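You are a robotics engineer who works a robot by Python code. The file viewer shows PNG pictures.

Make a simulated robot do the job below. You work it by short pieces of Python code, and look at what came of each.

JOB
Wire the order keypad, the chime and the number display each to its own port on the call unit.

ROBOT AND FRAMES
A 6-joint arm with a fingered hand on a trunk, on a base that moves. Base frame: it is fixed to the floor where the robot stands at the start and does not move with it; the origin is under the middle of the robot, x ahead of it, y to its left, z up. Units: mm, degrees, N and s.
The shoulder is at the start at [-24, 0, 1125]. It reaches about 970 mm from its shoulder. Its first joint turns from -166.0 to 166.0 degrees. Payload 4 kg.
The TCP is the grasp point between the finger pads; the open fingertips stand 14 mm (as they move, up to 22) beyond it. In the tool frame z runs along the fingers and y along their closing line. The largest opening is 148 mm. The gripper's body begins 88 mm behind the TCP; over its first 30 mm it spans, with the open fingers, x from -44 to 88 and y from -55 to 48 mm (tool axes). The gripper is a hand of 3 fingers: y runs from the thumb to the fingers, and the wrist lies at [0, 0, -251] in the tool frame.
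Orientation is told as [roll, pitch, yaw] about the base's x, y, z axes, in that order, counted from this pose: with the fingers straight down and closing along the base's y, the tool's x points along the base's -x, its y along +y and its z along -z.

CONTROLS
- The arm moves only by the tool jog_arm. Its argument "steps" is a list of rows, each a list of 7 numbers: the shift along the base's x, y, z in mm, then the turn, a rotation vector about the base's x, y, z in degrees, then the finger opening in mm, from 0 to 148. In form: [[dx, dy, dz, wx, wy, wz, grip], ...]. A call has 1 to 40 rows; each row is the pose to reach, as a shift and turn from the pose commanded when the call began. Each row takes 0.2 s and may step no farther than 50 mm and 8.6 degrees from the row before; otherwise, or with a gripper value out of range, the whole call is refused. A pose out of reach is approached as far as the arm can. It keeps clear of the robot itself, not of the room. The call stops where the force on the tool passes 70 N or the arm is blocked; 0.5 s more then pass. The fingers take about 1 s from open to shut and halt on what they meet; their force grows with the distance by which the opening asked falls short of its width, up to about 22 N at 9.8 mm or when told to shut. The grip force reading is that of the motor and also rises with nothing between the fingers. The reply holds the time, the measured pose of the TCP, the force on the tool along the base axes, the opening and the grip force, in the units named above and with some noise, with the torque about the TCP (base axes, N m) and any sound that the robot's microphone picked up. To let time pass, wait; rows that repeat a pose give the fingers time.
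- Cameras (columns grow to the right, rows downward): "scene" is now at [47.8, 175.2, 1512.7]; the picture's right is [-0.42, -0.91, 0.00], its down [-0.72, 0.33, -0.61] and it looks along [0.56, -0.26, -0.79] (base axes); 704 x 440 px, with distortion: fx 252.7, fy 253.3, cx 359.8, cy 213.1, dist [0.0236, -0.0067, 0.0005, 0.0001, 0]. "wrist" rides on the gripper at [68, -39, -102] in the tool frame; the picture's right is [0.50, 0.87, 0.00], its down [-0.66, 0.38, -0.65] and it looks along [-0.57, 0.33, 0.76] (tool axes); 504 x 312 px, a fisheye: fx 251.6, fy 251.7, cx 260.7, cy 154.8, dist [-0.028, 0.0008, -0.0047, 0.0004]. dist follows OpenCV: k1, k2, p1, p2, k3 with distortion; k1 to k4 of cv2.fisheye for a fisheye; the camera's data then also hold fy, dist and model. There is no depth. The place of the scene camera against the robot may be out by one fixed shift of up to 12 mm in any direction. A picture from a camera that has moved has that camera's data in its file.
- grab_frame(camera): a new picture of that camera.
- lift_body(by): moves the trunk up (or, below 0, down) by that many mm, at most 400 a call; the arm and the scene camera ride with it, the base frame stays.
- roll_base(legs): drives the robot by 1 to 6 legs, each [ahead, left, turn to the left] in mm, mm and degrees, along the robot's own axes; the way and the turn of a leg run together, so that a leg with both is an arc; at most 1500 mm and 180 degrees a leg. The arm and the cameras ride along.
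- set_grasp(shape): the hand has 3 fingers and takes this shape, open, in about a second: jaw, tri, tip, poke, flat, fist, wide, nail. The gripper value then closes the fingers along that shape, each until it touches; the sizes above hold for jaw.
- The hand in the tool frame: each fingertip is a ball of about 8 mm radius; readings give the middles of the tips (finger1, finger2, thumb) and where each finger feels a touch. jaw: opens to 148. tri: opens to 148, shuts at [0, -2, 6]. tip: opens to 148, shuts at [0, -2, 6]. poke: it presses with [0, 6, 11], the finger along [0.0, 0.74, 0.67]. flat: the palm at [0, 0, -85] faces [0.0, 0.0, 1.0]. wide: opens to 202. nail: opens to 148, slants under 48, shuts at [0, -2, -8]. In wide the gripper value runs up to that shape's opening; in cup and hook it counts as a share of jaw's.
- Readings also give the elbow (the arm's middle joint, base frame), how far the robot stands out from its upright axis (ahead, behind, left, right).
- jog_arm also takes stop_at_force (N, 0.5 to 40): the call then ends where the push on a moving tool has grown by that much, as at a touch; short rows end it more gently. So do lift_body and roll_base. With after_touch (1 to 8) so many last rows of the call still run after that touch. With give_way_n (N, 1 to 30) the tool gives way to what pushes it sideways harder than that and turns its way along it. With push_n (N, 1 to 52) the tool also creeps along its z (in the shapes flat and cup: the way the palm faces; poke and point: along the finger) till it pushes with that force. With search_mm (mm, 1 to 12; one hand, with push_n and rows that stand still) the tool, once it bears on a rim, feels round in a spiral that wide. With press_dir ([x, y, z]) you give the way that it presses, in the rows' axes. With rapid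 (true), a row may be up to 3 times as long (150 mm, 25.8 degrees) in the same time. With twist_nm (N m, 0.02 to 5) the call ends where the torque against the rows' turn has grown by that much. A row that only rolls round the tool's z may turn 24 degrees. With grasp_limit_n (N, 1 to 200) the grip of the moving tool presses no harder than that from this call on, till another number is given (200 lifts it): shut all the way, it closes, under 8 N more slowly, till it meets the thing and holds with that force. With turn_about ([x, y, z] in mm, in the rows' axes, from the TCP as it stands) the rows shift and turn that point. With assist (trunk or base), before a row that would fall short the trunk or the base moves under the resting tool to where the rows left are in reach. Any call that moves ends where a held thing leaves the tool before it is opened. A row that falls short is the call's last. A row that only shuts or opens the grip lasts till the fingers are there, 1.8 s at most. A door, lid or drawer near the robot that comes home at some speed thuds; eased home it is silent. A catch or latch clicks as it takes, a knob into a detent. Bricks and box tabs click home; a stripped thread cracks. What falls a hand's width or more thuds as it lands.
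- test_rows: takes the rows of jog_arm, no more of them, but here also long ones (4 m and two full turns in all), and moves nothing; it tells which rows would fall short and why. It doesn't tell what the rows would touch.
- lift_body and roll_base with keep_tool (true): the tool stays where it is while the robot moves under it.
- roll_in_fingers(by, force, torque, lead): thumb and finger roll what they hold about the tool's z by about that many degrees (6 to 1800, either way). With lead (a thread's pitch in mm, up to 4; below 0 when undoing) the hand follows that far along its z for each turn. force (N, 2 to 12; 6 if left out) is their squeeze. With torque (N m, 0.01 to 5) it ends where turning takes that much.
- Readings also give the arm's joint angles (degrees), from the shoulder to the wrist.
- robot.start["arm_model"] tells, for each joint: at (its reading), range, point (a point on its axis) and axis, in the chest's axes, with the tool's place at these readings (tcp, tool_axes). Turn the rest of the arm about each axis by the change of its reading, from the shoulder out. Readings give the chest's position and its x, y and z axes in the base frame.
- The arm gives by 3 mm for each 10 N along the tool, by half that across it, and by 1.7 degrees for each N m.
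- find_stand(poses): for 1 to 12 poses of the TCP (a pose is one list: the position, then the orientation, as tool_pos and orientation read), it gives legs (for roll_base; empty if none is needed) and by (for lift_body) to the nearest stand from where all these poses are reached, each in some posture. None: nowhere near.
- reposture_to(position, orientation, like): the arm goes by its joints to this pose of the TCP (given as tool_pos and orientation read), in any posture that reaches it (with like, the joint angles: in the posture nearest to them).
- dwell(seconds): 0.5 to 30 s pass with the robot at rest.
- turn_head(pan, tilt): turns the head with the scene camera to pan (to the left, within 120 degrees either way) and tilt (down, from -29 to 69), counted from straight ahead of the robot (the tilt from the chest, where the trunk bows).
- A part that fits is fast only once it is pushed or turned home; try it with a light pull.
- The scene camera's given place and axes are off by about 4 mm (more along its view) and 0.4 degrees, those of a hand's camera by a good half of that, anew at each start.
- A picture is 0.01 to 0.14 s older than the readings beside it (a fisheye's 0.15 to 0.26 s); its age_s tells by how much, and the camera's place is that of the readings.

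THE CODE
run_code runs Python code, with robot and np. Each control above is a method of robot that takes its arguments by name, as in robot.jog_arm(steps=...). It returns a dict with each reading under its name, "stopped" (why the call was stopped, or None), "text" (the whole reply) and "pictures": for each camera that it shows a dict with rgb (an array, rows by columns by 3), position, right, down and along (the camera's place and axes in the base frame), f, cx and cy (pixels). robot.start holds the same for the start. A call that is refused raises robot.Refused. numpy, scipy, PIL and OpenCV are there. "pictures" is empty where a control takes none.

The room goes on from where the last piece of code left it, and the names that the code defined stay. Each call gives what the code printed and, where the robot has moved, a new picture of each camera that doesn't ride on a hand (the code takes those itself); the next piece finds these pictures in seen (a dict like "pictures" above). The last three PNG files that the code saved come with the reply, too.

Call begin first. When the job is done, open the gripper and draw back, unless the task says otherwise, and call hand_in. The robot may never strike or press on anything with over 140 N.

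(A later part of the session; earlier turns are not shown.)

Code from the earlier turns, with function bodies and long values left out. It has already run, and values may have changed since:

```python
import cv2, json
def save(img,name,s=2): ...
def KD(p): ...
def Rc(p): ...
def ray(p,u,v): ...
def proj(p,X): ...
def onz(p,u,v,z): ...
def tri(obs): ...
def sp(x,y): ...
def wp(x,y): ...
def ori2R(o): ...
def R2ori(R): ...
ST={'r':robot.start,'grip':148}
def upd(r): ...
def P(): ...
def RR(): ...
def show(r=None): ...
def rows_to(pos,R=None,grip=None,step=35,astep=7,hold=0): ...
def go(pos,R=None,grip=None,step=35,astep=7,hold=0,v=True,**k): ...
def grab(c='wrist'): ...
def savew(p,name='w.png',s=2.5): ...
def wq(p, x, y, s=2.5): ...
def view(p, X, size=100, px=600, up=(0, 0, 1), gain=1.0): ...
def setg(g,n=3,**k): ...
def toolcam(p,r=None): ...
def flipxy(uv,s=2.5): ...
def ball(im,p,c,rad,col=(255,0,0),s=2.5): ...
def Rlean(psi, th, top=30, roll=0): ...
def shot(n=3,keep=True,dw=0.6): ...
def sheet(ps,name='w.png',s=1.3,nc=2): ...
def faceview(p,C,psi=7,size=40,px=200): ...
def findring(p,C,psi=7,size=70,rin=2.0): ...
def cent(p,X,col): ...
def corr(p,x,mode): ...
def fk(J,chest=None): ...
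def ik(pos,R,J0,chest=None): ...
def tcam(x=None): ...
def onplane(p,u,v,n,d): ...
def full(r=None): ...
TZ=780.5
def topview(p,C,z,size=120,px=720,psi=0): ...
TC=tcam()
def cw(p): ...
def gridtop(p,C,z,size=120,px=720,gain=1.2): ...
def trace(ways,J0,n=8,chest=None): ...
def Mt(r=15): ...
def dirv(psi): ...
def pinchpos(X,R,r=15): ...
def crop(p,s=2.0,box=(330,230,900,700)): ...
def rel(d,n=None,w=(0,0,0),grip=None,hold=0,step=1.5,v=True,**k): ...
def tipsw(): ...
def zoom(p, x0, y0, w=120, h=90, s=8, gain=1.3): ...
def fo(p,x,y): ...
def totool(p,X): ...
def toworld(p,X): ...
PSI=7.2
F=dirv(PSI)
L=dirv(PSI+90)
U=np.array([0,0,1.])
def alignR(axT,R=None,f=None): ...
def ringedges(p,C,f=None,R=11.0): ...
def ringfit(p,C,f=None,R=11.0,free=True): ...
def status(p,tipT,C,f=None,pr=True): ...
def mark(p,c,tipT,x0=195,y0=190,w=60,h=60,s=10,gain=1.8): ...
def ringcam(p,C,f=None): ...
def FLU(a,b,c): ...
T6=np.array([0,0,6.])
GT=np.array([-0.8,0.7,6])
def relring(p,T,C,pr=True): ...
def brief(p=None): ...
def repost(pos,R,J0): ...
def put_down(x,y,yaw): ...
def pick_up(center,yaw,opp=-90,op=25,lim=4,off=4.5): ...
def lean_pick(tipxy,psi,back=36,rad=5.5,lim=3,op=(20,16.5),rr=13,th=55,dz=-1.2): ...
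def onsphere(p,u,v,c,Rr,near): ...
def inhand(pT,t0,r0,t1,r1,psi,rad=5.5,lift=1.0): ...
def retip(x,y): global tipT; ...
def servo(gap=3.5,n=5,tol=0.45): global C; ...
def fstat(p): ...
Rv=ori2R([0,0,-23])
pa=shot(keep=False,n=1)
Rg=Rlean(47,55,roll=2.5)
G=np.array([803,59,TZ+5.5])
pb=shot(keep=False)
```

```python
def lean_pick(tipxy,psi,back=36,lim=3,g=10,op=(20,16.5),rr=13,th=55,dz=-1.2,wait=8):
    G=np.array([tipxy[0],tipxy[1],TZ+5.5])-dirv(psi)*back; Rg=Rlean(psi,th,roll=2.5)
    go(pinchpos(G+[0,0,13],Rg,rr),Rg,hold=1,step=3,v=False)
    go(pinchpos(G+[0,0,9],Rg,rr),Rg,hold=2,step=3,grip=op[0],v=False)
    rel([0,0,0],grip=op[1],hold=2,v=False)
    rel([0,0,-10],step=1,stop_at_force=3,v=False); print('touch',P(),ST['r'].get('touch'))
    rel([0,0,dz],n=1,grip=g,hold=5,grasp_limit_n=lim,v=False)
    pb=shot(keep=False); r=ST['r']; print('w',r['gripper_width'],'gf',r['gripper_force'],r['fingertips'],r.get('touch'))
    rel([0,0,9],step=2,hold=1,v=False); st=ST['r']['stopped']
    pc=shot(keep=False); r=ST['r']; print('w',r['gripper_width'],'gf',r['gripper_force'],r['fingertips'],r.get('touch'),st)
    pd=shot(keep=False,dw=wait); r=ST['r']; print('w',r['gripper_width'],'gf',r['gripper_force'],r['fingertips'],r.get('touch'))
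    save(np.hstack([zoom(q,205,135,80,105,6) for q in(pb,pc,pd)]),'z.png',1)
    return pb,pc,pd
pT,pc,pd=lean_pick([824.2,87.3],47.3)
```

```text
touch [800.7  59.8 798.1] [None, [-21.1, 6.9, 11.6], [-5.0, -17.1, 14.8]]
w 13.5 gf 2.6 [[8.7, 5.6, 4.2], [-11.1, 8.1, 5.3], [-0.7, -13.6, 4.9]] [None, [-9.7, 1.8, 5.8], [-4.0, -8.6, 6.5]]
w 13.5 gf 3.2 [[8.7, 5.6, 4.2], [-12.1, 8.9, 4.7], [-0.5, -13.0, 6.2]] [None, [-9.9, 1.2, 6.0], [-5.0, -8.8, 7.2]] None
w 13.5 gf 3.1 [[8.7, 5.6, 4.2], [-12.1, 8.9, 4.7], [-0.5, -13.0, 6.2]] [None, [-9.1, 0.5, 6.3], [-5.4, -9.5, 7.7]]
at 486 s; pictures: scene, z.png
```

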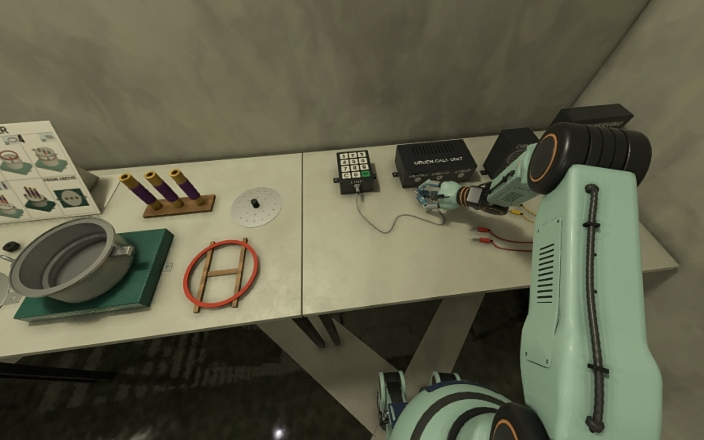

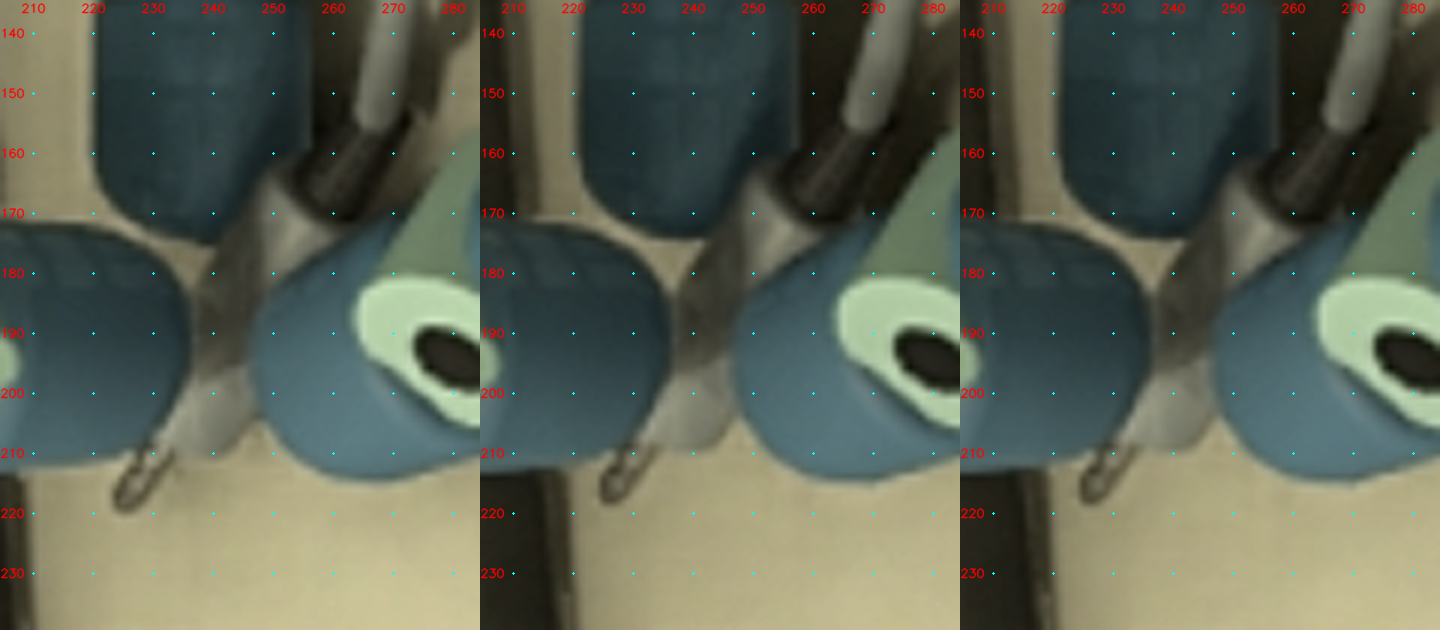

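```python
tipT,relT,lat=inhand(pT,(225.7,217.5),(267,153),(227,216),(268.3,153.3),47.3)
axT=(tipT-relT)/np.linalg.norm(tipT-relT); print(RR()@axT)
C=np.array([848,73.3,827.])
rel(U*25-F*25,step=5,v=False)
Ri=alignR(axT)
go(C-F*50-Ri@tipT,Ri,step=8,astep=3,hold=1,v=False)
p1=shot(keep=False); C,d=status(p1,tipT,C); print(ST['r'].get('touch'))
save(zoom(p1,205,135,80,100,6),'z.png',1)
```

```text
len 50.551060821721244 psi 50.06276492614935
tip0 [ 9.3   5.89 35.87] plane [ 8.45  5.4  34.76] sphere [ 7.5   6.13 37.06] dirs [31.36 37.57  0.07] [33.21 38.07 -1.68]
[ 0.65  0.76 -0.01]
ring [849.4   73.7  826.38] 60 0.08 hole-tip fwd/left/up [49.94  0.01  1.74]
[None, [-10.0, 0.8, 6.4], [-5.1, -9.2, 6.8]]
at 492 s; pictures: scene, z.png
```

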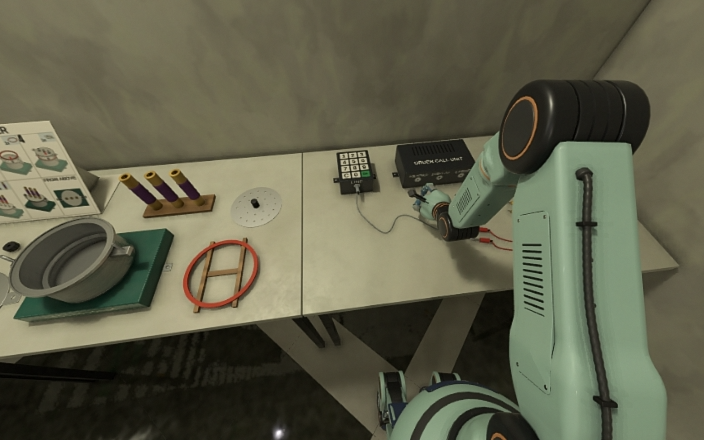

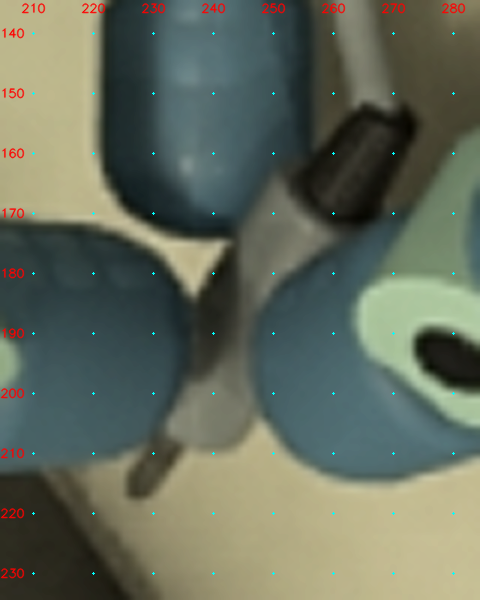

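```python
retip(228,215.3)
C,d=status(p1,tipT,C)
rel(d-F*14,step=5,hold=1,v=False)
p4=servo()
save(mark(p4,C,tipT,200,190,60,55),'z.png',1)
```

```text
tipT [ 7.15  5.55 36.1 ]
ring [849.4   73.7  826.38] 60 0.08 hole-tip fwd/left/up [50.26  0.19  2.53]
ring [847.51  73.11 826.42] 53 0.12 hole-tip fwd/left/up [13.55  0.    0.07]
ring [848.51  73.26 825.92] 43 0.09 hole-tip fwd/left/up [ 6.78  0.61 -0.53]
ring [848.93  73.85 826.9 ] 40 0.14 hole-tip fwd/left/up [ 5.03 -0.6  -0.25]
ring [847.27  73.48 826.51] 37 0.09 hole-tip fwd/left/up [ 3.3  -0.24 -0.04]
at 499 s; pictures: scene, z.png
```

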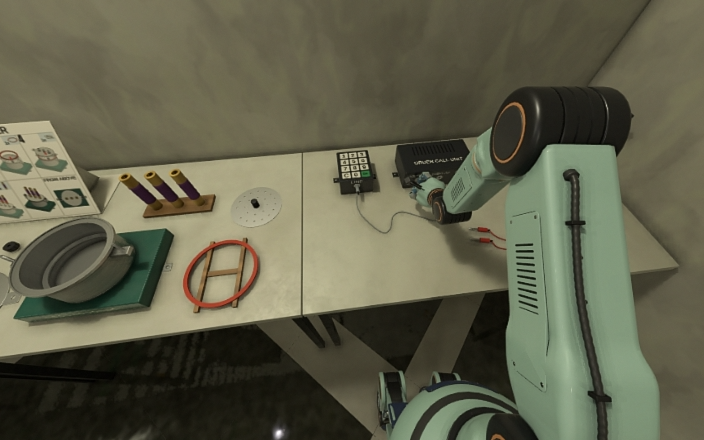

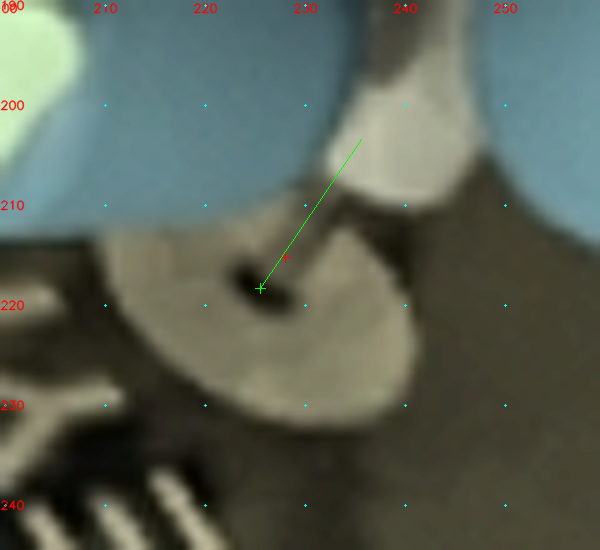

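```python
def advance(steps,lim=2.0,box=(205,140,75,95,5)):
    ps=[]
    for s_ in steps:
        rel(F*s_,step=0.5,stop_at_force=lim,v=False); st=ST['r']['stopped']
        p=shot(keep=False,n=2); fstat(p); ps.append(p)
        if st: print(st); break
    save(np.hstack([zoom(q,*box,1.7) for q in ps]),'z.png',1); return ps
ps=advance([3.5,2.5,2])
```

```text
n 33 hole-tip [0.01 0.37 1.16] force [-1.23  0.25  0.29] [None, [-10.7, 0.9, 5.7], [-5.1, -7.3, 6.6]]
n 37 hole-tip [-3.56  1.48  1.96] force [ 0.13 -0.34 -0.03] None
stopped in row 5: the held thing left the tool; the commanded pose is now the measured one
at 503 s; pictures: scene, z.png
```

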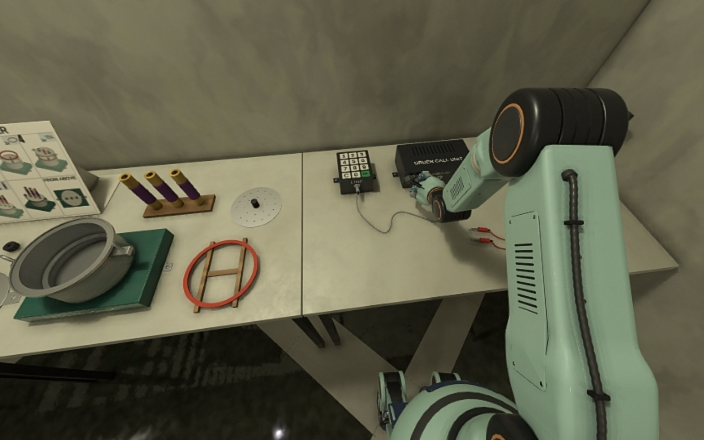

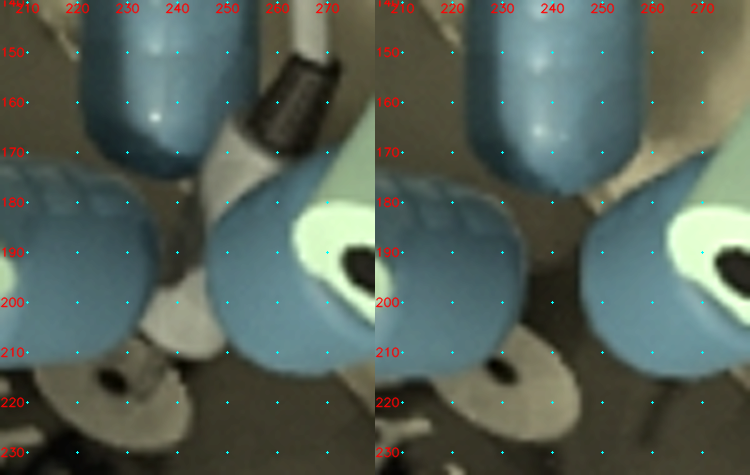

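```python
rel(-F*40+U*10+L*15,step=10,grip=50,hold=3,v=False,grasp_limit_n=200)
pb=shot(keep=False); show()
save(gridtop(cw(pb),[800,60],TZ+5.5,130,650,1.4),'t.png',1)
```

```text
t 505.6 pos [774.3, 80.6, 849.4] ori [33.3, 47.5, -131.3] F [-0.7, -0.3, 0.3] M [0.02, -0.01, 0.0] w 49.4 gf 0.1 stop None J [0.9, 44.4, 0.0, 117.5, -9.1, -45.3, 65.4]
at 506 s; pictures: scene, t.png
```

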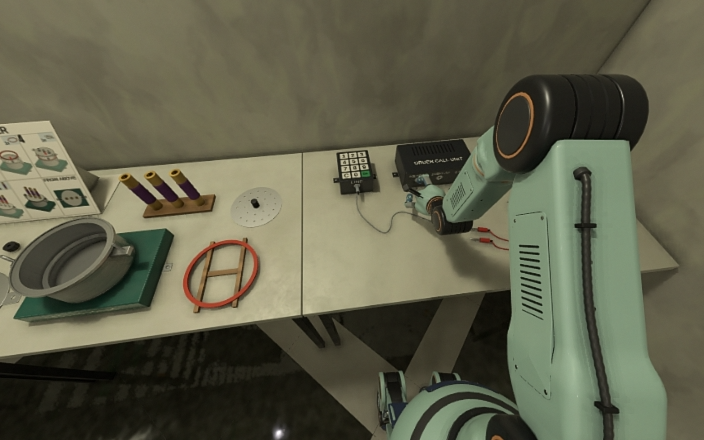

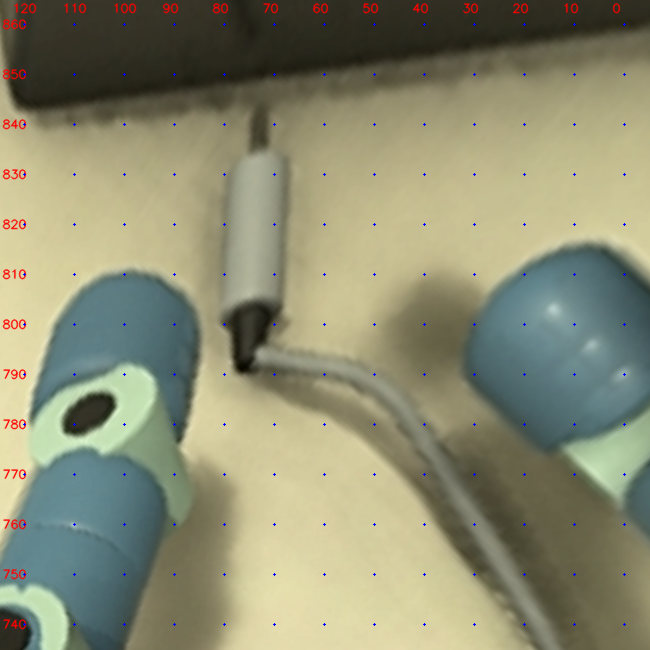

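```python
Rg=Rlean(-3,51,roll=2.5); G=np.array([808,74.4,TZ+5.5])
go(pinchpos(G+[-10,0,45],Rg,13),Rg,hold=2,step=10,grip=24,v=False)
go(pinchpos(G+[0,2,15],Rg,13),Rg,hold=2,step=6)
pb=shot(keep=False)
save(gridtop(cw(pb),[815,70],TZ+5.5,80,560,1.4),'t.png',1)
```

```text
t 508.5 pos [807.0, 76.8, 809.5] ori [29.1, 44.0, -142.2] F [0.3, 0.9, 0.3] M [0.05, -0.01, -0.04] w 23.3 gf 0.1 stop None J [-2.0, 50.1, 0.0, 107.0, 4.3, -35.8, 61.5]
at 509 s; pictures: scene, t.png
```

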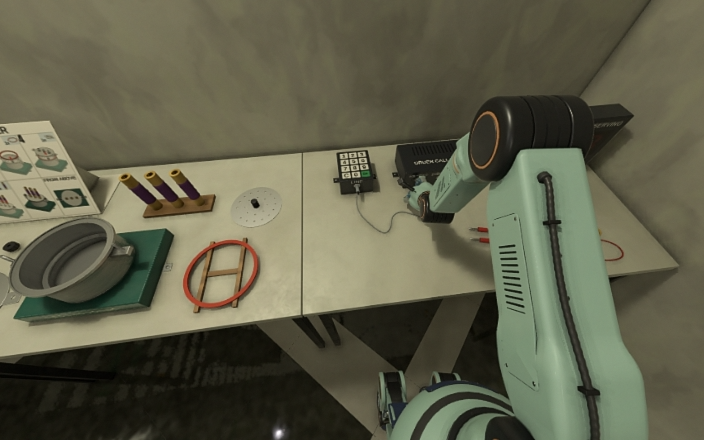

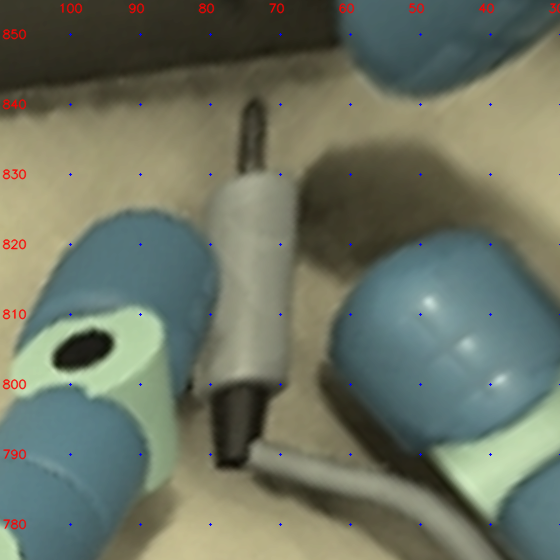

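```python
pT,pc,pd=lean_pick([841.5,73.5],-3.6,back=35,lim=4,g=10.5,th=51,dz=-1.6,wait=3)
```

```text
touch [806.5  75.  799.5] [None, [-21.0, 7.4, 11.3], None]
w 14.3 gf 2.9 [[9.2, 4.4, 3.9], [-10.3, 8.1, 5.5], [0.5, -13.3, 5.6]] [None, [-9.4, 1.8, 8.5], [-5.5, -12.0, 8.9]]
w 9.5 gf 0.1 [[9.3, 4.9, 4.8], [-10.1, 8.6, 6.0], [-0.4, -13.8, 6.4]] [None, [-8.9, 2.3, 7.7], [-5.3, -8.9, 6.5]] None
w 8.4 gf 1.0 [[9.9, 4.9, 6.8], [-10.8, 8.0, 7.8], [-0.4, -13.1, 5.6]] [None, [-9.6, 1.2, 7.9], [-5.2, -9.8, 6.2]]
at 521 s; pictures: scene, z.png
```

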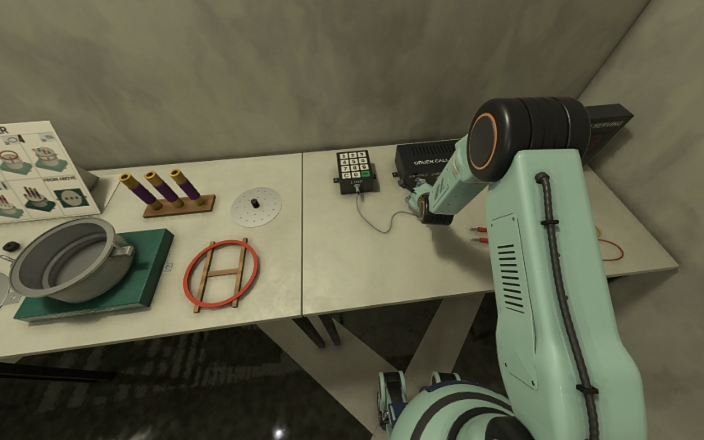

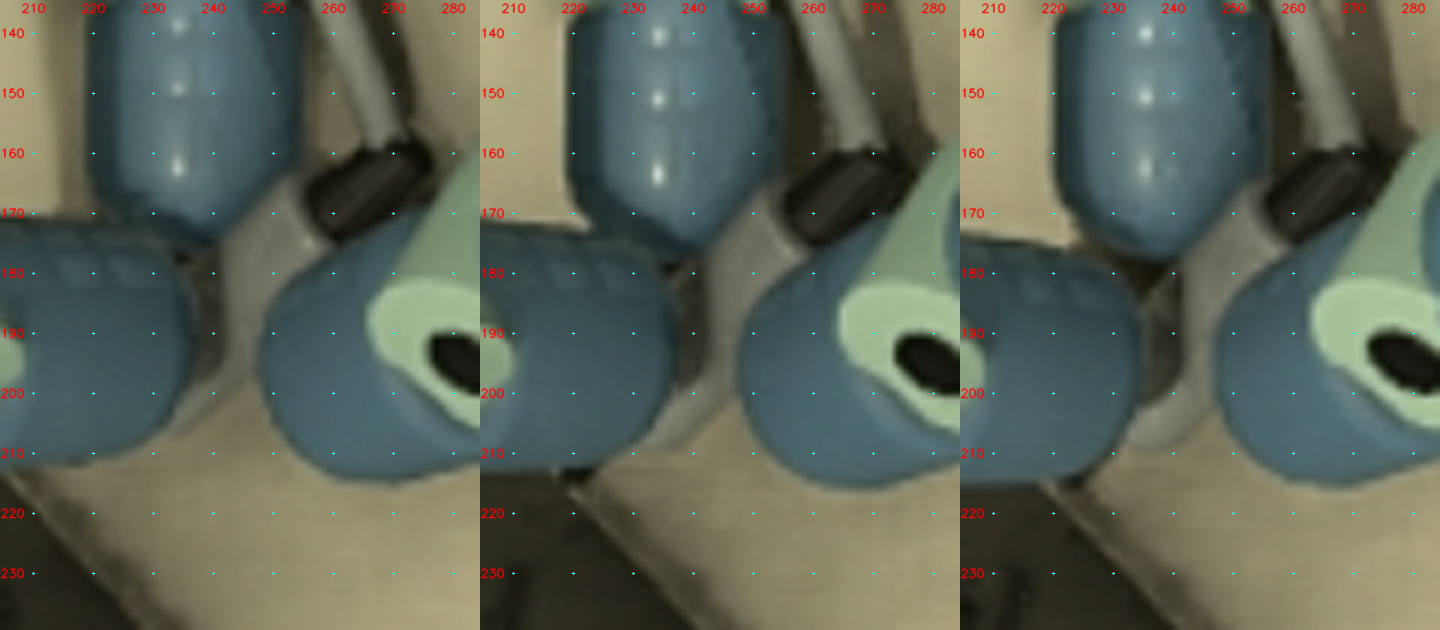

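```python
rel([0,0,0],grip=7.5,hold=3,grasp_limit_n=2.5)
Rg=Rlean(35,52,roll=2.5)
go(pinchpos([785,85,TZ+20],Rg,13),Rg,step=4,astep=3,hold=1); print(ST['r'].get('touch'))
rel([0,0,-16],step=1.5,stop_at_force=2,v=False)
rel([0,0,0],grip=17,hold=2,v=False,grasp_limit_n=200); rel([0,0,1],grip=24,hold=2,v=False)
rel([0,0,9]+dirv(125)*2,step=3,hold=1,v=False)
pb=shot(keep=False); show()
save(gridtop(cw(pb),[790,85],TZ+5.5,90,630,1.4),'t.png',1)
```

```text
time_s: 522.4 | tool_pos: [806.6, 74.0, 805.5] | orientation: [29.0, 44.0, -143.0] | wrist_force: [0.1, 0.0, -0.3] | mean force: [-0.09, 0.31, -0.05] | moment: [-0.02, 0.03, 0.03] | gripper_width: 7.4 | gripper_force: 0.1 | fingertips: [[9.9, 4.9, 6.8], [-12.1, 8.1, 7.3], [-0.4, -13.1, 5.6]] | touch: [-, [-10.1, 1.0, 9.0], [-4.9, -9.3, 6.9]] | joint angles: [-2.1, 50.6, 0.0, 107.1, 5.4, -36.4, 61.2]
t 525.7 pos [785.9, 85.2, 808.4] ori [30.4, 44.7, -103.2] F [-0.1, -0.4, 0.1] M [0.01, 0.02, 0.03] w 8.1 gf 0.1 stop None J [11.0, 52.1, 0.0, 102.1, -62.0, -42.6, 84.2]
None
t 532.1 pos [783.5, 88.6, 811.0] ori [30.4, 44.6, -103.1] F [0.2, 0.9, 0.4] M [-0.05, -0.04, 0.0] w 24.5 gf 0.1 stop None J [10.7, 51.9, 0.0, 102.5, -61.5, -42.6, 83.9]
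at 532 s; pictures: scene, t.png
```

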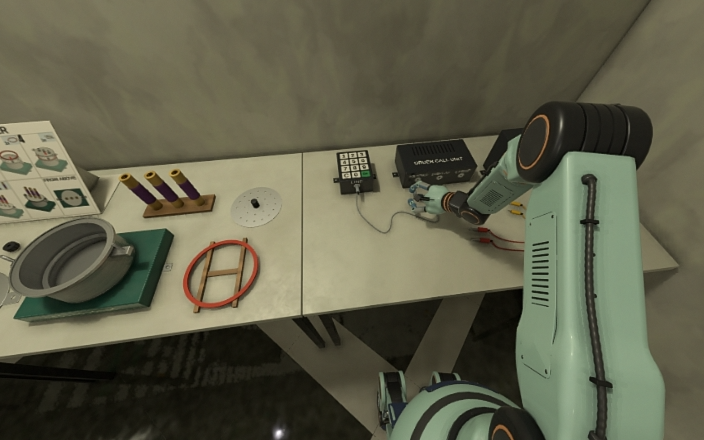

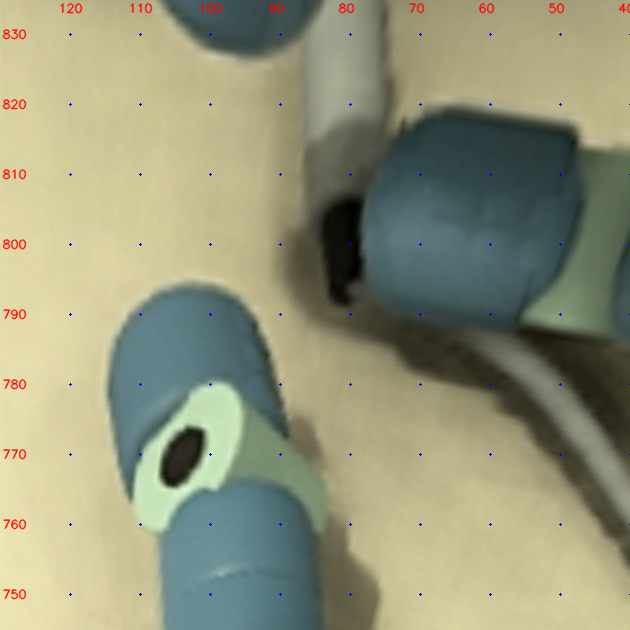

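```python
rel([0,0,14],step=4,v=False)
Rg=Rlean(0,52,roll=2.5); G=np.array([809,80.7,TZ+5.5])
go(pinchpos(G+[0,0,24],Rg,13),Rg,hold=1,step=6,astep=5,v=False)
go(pinchpos(G+[0,1,15],Rg,13),Rg,hold=2,step=4,v=False)
pb=shot(keep=False)
save(gridtop(cw(pb),[815,75],TZ+5.5,80,480,1.4),'t.png',1)
```

```text
at 537 s; pictures: scene, t.png
```

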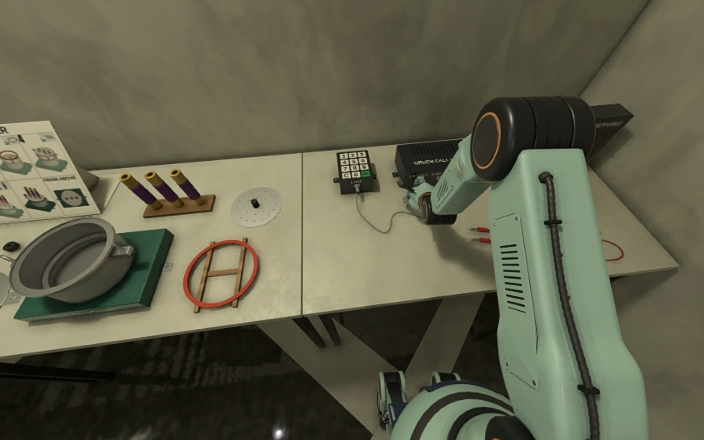

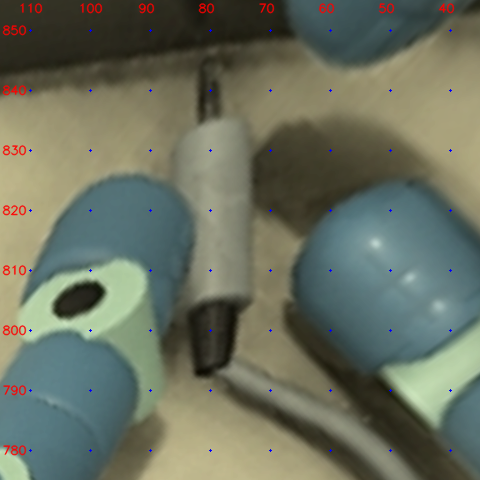

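```python
pT,pc,pd=lean_pick([845.5,80],0.3,back=35,lim=3,g=9.5,th=54,dz=-1.0,wait=3)
```

```text
touch [810.8  80.  798. ] [None, [-20.6, 6.8, 11.1], [-4.3, -16.8, 14.5]]
w 12.3 gf 2.6 [[7.8, 4.3, 3.9], [-10.5, 8.0, 5.1], [0.1, -13.0, 5.5]] [None, [-8.9, 2.0, 6.2], [-4.4, -8.3, 6.3]]
w 12.0 gf 2.7 [[7.8, 4.3, 3.9], [-10.5, 8.0, 5.1], [0.1, -13.0, 5.5]] [None, [-9.3, 1.9, 5.9], [-3.4, -7.7, 6.5]] None
w 12.0 gf 3.6 [[7.8, 4.3, 3.9], [-10.5, 8.0, 5.1], [0.1, -13.0, 5.5]] [None, [-9.2, 1.4, 5.9], [-3.4, -7.9, 5.8]]
at 549 s; pictures: scene, z.png
```

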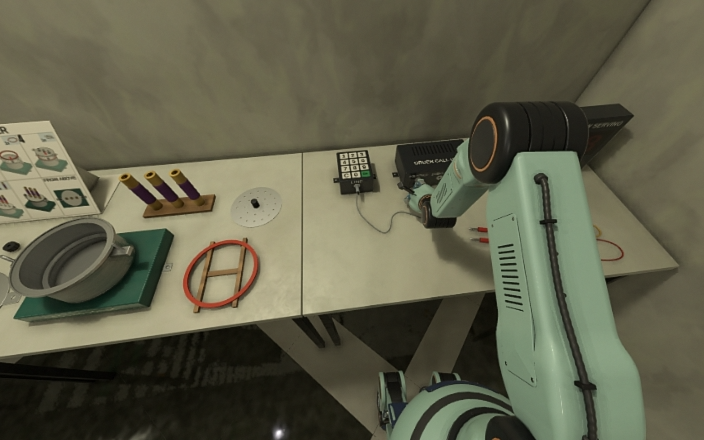

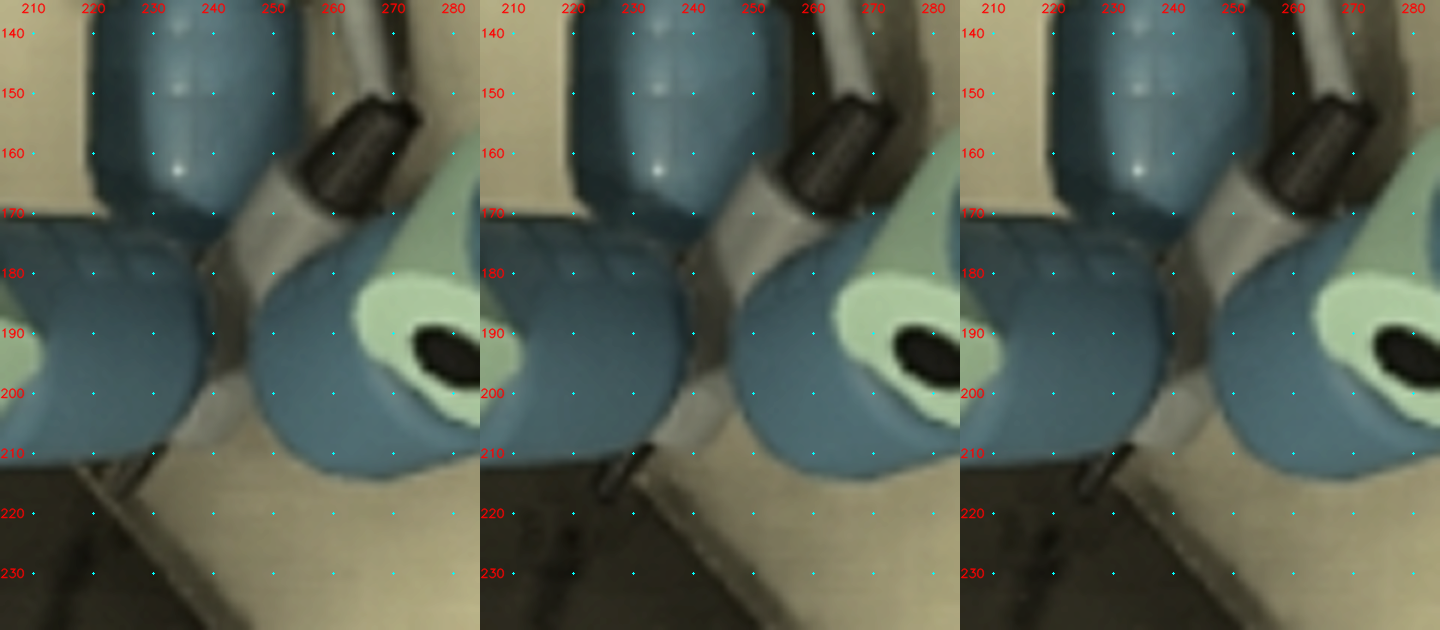

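```python
tipT,relT,lat=inhand(pT,(223.8,216),(269.5,153),(225.8,216),(269,153),0.3,lift=0.5)
axT=(tipT-relT)/np.linalg.norm(tipT-relT); print(RR()@axT)
C=np.array([848.3,73.3,826.6])
rel(U*6-F*22,step=4,v=False)
Ri=alignR(axT)
def viewdir(p): 
    v=toworld(p,tipT)-cw(p)['position']; return v/np.linalg.norm(v)
vd=Ri@(tipT-TC['position']); vd/=np.linalg.norm(vd); print('view FLU',vd@F,vd@L,vd[2])
go(C-F*22-Ri@tipT+U*5,Ri,step=5,astep=3,hold=1,v=False)
p1=shot(keep=False); C,d=status(p1,tipT,C); print(ST['r'].get('touch'))
tgt=C-F*1.0-vd*10
rel(tgt-toworld(p1,tipT),step=3,hold=1,v=False)
p2=shot(keep=False); C2,d=status(p2,tipT,C)
save(np.hstack([mark(p1,C,tipT,200,190,60,55),mark(p2,C2,tipT,200,190,60,55)]),'z.png',1)
```

```text
len 50.76933426225161 psi 0.4302886167340479
tip0 [ 9.68  6.92 34.19] plane [ 8.47  6.32 35.62] sphere [ 8.7   6.14 35.06] dirs [51.09  0.38 -2.84] [50.71  0.63 -2.42]
[ 1.    0.01 -0.05]
view FLU 0.6477712079448178 -0.39971317568674025 -0.6485536518593761
ring [848.36  73.84 827.38] 60 0.13 hole-tip fwd/left/up [22.1   0.31 -5.32]
[None, [-9.0, 1.5, 5.4], [-3.8, -8.3, 5.8]]
ring [846.38  74.44 828.6 ] 35 0.1 hole-tip fwd/left/up [ 5.94 -3.29 -5.5 ]
at 555 s; pictures: scene, z.png
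```

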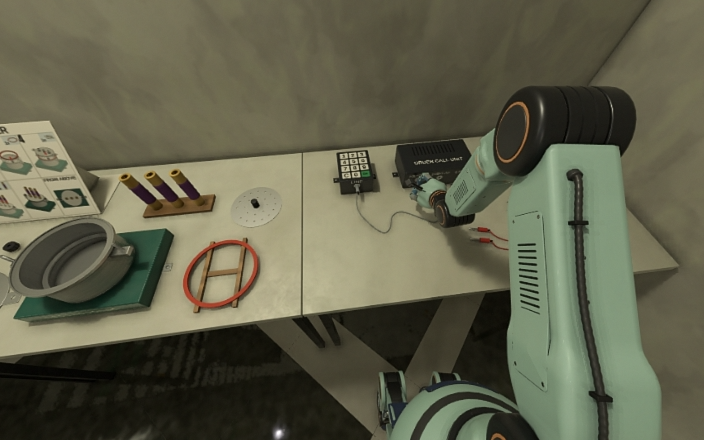

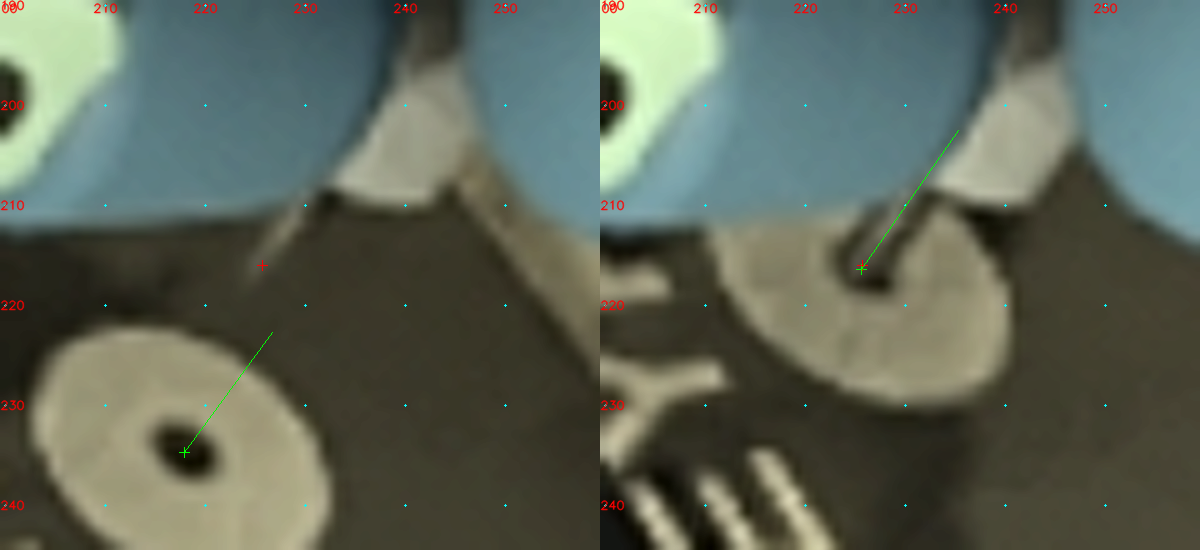

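```python
def patchshift(pa,pb,box):
    x0,y0,x1,y1=box
    A=pa['rgb'][::-1,::-1].astype(np.float32).mean(2);B=pb['rgb'][::-1,::-1].astype(np.float32).mean(2)
    up=lambda I,m:cv2.resize(np.ascontiguousarray(I[y0-m:y1+m,x0-m:x1+m]),None,fx=8,fy=8,interpolation=cv2.INTER_CUBIC)
    m=cv2.matchTemplate(up(B,4),up(A,0),cv2.TM_CCOEFF_NORMED); i,j=np.unravel_index(m.argmax(),m.shape)
    return np.array([j-32,i-32])/8.
def rayapproach(pref,relbox,stepl=1.1,nmax=12,aim=0.8,fth=0.45,sth=0.45,zbox=(212,198,40,36,6),overs=4):
    ps=[]
    for i in range(nmax):
        p=shot(keep=False,n=2,dw=1.0); ps.append(p)
        c,n,e=ringfit(cw(p),C,free=False); f=np.array(ST['r']['mean force']); v=viewdir(p)
        d=c-F*aim-toworld(p,tipT); along=d@v; err=d-v*along; sh=patchshift(pref,p,relbox)
        print(i,'n',n,'along %.1f'%along,'err',np.array([err@F,err@L,err[2]]),'F',np.array([f@F,f@L,f[2]]),'shift',sh,'gf',ST['r']['gripper_force'])
        if f@F<-fth or np.linalg.norm(sh)>sth or along<-overs or not ST['r'].get('touch'): break
        rel(err*0.8+v*(stepl if np.linalg.norm(err)<0.9 else 0.3),n=2,hold=1,v=False)
    save(np.hstack([zoom(q,*zbox,1.8) for q in ps[-6:]]),'z.png',1)
    return ps
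ps=rayapproach(p2,(252,156,268,172))
```

```text
0 n 35 along 10.9 err [-0.15  0.16 -0.25] F [ 0.11 -0.12 -0.17] shift [0. 0.] gf 2.9
1 n 35 along 9.6 err [ 0.26 -0.15  0.35] F [ 0.12 -0.03 -0.06] shift [0. 0.] gf 3.2
2 n 35 along 7.6 err [-0.31 -0.41 -0.06] F [ 0.31  0.03 -0.13] shift [0. 0.] gf 2.8
3 n 35 along 7.3 err [-0.09  0.08 -0.14] F [ 0.22  0.47 -0.22] shift [ 0.   -0.12] gf 3.3
4 n 36 along 5.8 err [ 0.12  0.5  -0.19] F [ 0.32 -0.07 -0.21] shift [ 0.   -0.12] gf 3.7
5 n 35 along 3.1 err [-0.07 -0.02 -0.06] F [ 0.1  -0.07 -0.19] shift [ 0.   -0.12] gf 2.8
6 n 35 along 3.2 err [-0.04  0.01 -0.04] F [-0.35 -0.09 -0.15] shift [ 0.   -0.12] gf 3.0
7 n 35 along 3.3 err [-0.1  -0.18  0.01] F [-0.1  -0.02 -0.16] shift [ 0.   -0.12] gf 2.9
8 n 35 along 2.5 err [ 0.17  0.34 -0.03] F [0.33 0.03 0.05] shift [ 0.   -0.12] gf 3.0
9 n 37 along 0.7 err [0.46 0.71 0.03] F [-0.29 -0.2  -0.17] shift [ 0.   -0.12] gf 3.2
10 n 35 along -0.2 err [-0.36 -0.35 -0.15] F [-0.14 -0.04 -0.08] shift [ 0.   -0.12] gf 2.7
11 n 35 along 0.2 err [0.38 0.29 0.2 ] F [ 0.13 -0.17 -0.17] shift [ 0.   -0.25] gf 3.3
at 576 s; pictures: scene, z.png
```

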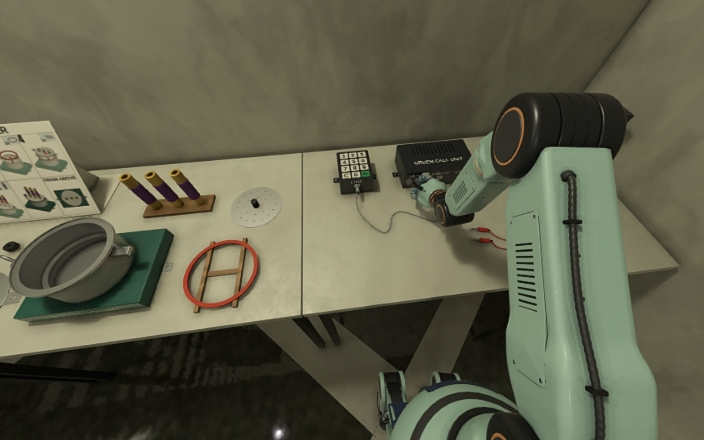

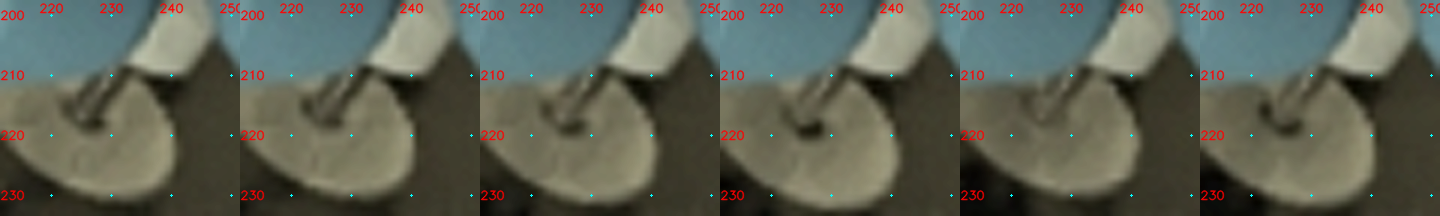

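```python
ps=rayapproach(p2,(252,156,268,172),nmax=5,aim=0.2,stepl=0.9,overs=3.5)
```

```text
0 n 35 along -2.0 err [ 0.55 -0.09  0.61] F [-0.24 -0.07  0.01] shift [ 0.   -0.25] gf 2.4
1 n 33 along -3.7 err [-0.37 -0.32 -0.18] F [-0.29 -0.01 -0.34] shift [ 0.12 -0.25] gf 3.4
at 579 s; pictures: scene, z.png
```

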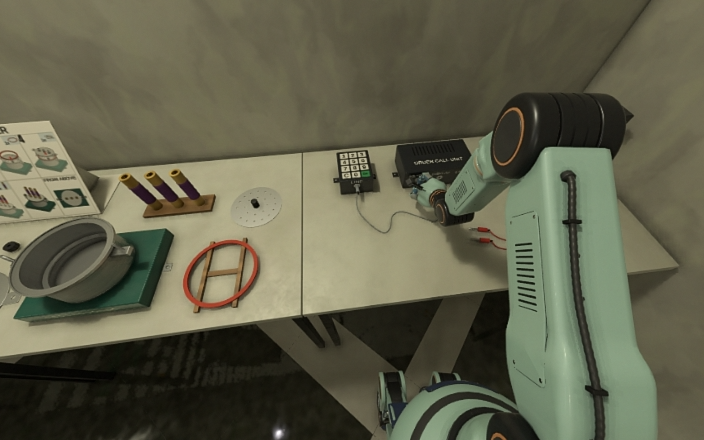

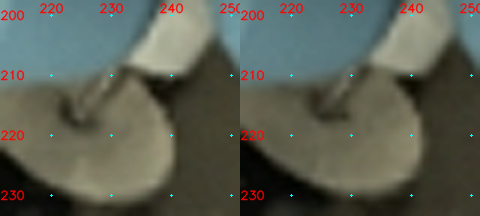

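```python
pa=shot(keep=False,n=5,dw=1.5); fstat(pa)
rel(F*1.2,n=3,hold=1,v=False)
pb=shot(keep=False,n=5,dw=1.5); fstat(pb); print(patchshift(p2,pb,(252,156,268,172)))
save(np.hstack([zoom(q,212,198,38,34,12,2.0) for q in(p2,pa,pb)]),'z.png',1)
```

```text
n 33 hole-tip [-2.57  1.14  2.21] force [-0.41  0.04 -0.02] [None, [-9.2, 1.6, 6.0], [-4.4, -7.3, 6.8]]
n 33 hole-tip [-3.24  1.27  2.07] force [-0.91  0.   -0.18] [None, [-8.7, 1.8, 5.9], [-3.9, -8.0, 6.0]]
[ 0.12 -0.38]
at 582 s; pictures: scene, z.png
```

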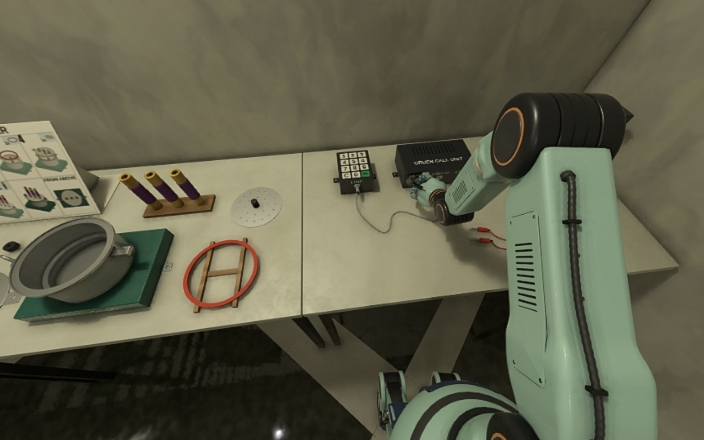

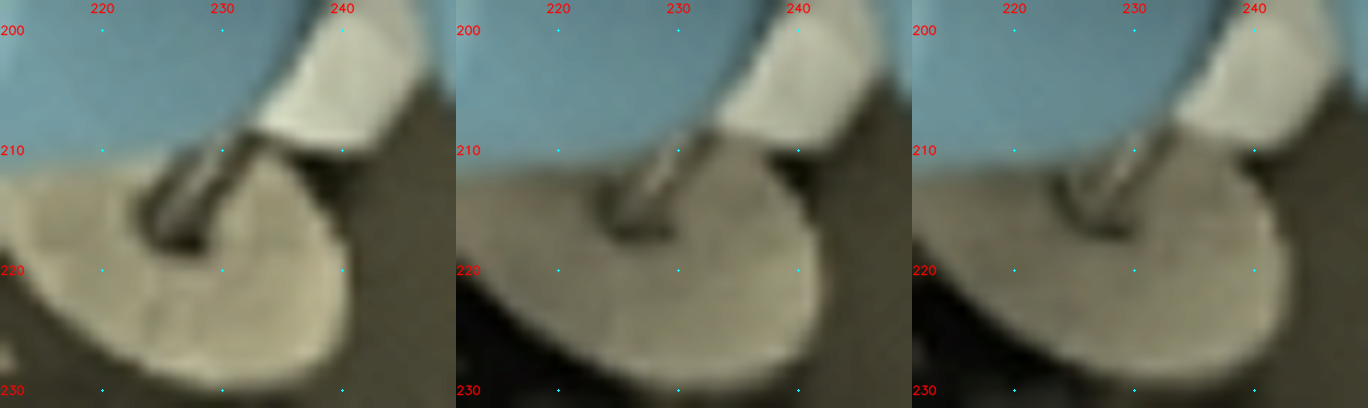

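```python
rel(F*1.2,n=3,hold=1,v=False)
pa=shot(keep=False,n=3,dw=1); fstat(pa); print(patchshift(p2,pa,(252,156,268,172)))
rel([0,0,0],grip=18,hold=3,v=False,grasp_limit_n=200)
rel([0,0,0],grip=32,hold=2,v=False)
pb=shot(keep=False,n=3)
save(np.hstack([zoom(q,205,135,95,105,6,1.6) for q in(pa,pb)]),'z.png',1)
```

```text
n 33 hole-tip [-4.41  1.65  1.06] force [-1.77 -0.01 -0.07] [None, [-8.5, 2.7, 6.1], [-3.4, -8.1, 6.8]]
[ 0.25 -1.38]
at 587 s; pictures: scene, z.png
```

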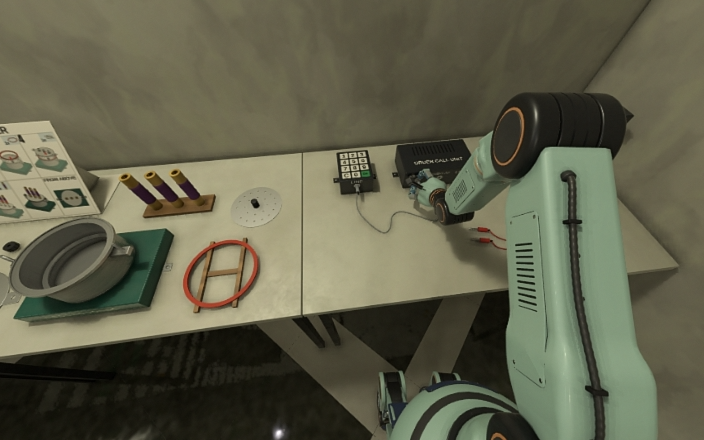

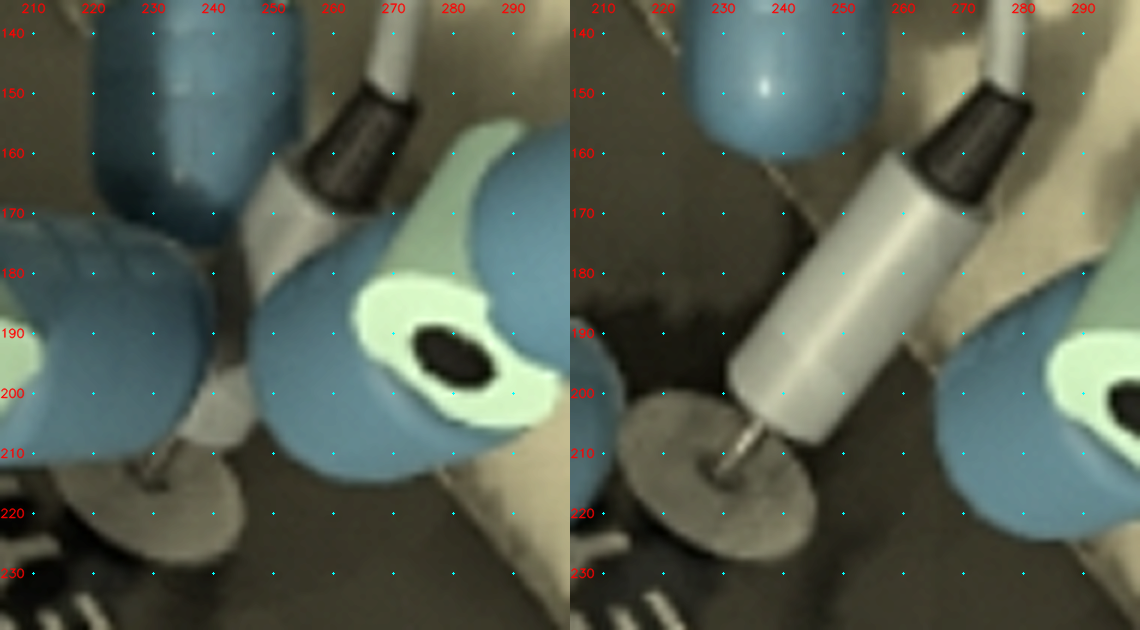

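```python
def ringcam(p,fixed=False):
    c,n,e=ringfit(cw(p),C,free=not fixed); q=cw(p); q['position']=q['position']-c; return q,c,n,e
pH=pb
qH,cH,n,e=ringcam(pH); print(cH,n,e)
for la in(-4,0,4):
    X=onplane(*fo(qH,277.3,150.8),L,la); print(la,round(X@F,1),round(X[2],1),round(np.linalg.norm(X),1))
Rt=Rlean(PSI,76)
go(C+FLU(-31,0,2)-Rt@T6,Rt,grip=36,step=3,astep=2.5,hold=1,stop_at_force=3)
p10=shot(keep=False)
save(zoom(p10,200,130,100,110,6,1.6),'z.png',1)
```

```text
[848.07  73.83 826.36] 40 0.1401263681337452
-4 -46.2 -10.4 47.5
0 -49.3 -3.5 49.5
4 -52.5 3.4 52.8
t 589.5 pos [811.3, 70.5, 829.2] ori [63.3, 57.6, -105.9] F [0.2, 0.3, 0.7] M [-0.02, -0.03, -0.01] w 37.2 gf 0.1 stop None J [2.8, 59.7, 0.0, 108.8, -9.9, -72.4, 61.5]
at 590 s; pictures: scene, z.png
```

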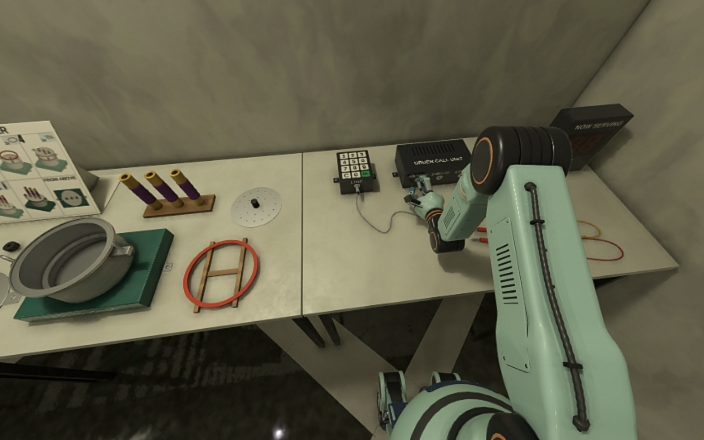

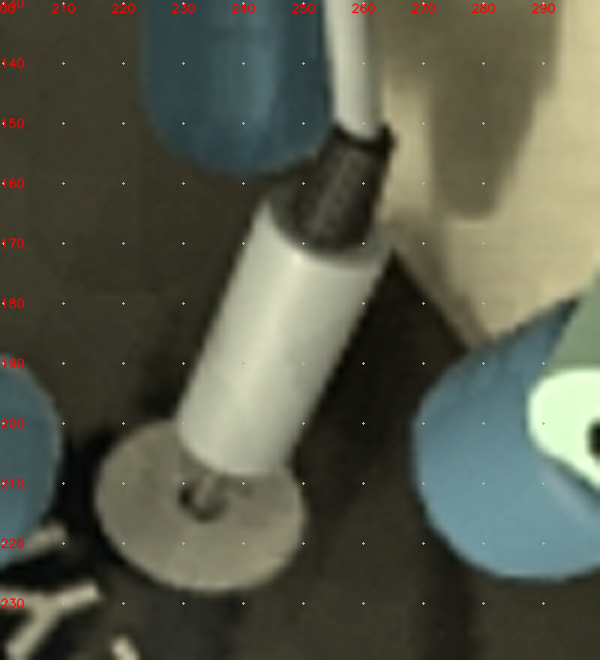

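```python
def flu(v): return np.array([v@F,v@L,v[2]])
def tripod(pH,xyH,p10,xy10,back=17,op=18,lim=6):
    global GT
    qH,cH,n,e=ringcam(pH); q10,c10,n2,e2=ringcam(p10); print(cH,n,c10,n2)
    X,er=tri([fo(qH,*xyH),fo(q10,*xy10)]); print('rear',flu(X),np.linalg.norm(X),er)
    g=X*(1-back/np.linalg.norm(X)); d=c10+g-toworld(p10,T6); print('move',flu(d))
    rel(d,step=1.5,hold=1,v=False)
    p=shot(keep=False,n=2); c,n,e=ringfit(cw(p),C,free=False); d=c+g-toworld(p,T6); print('left',flu(d),n)
    v=viewdirT(p,T6); d=d-v*(d@v)*0.5
    if np.linalg.norm(d)>0.8: rel(d,step=1.5,hold=1,v=False)
    rel([0,0,0],grip=op,hold=3,v=False)
    pa=shot(keep=False,n=1)
    rel([0,0,0],grip=0,hold=5,grasp_limit_n=lim,v=False)
    pb=shot(keep=False); r=ST['r']; print(r['gripper_force'],r['fingertips'],r.get('touch'),flu(np.array(r['mean force'])))
    save(np.hstack([zoom(q,200,135,85,100,6,1.6) for q in(pa,pb)]),'z.png',1)
    return g
def viewdirT(p,T):
    v=toworld(p,T)-cw(p)['position']; return v/np.linalg.norm(v)
g=tripod(pH,(277.3,150.8),p10,(260,152.5))
```

```text
[848.07  73.83 826.36] 40 [846.9   74.25 825.91] 43
rear [-47.77  -1.78  -6.78] 48.28424349264817 [0.13 0.13]
move [-0.9  -2.   -6.14]
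left [-0.37  0.33 -0.39] 36
4.3 [[10.3, 6.3, 5.9], [-12.0, 7.8, 5.9], [-0.9, -10.9, 6.0]] [[4.9, 3.2, 7.9], [-6.8, 3.9, 4.9], [-1.3, -5.9, 5.7]] [0.04 0.5  0.08]
at 596 s; pictures: scene, z.png
```

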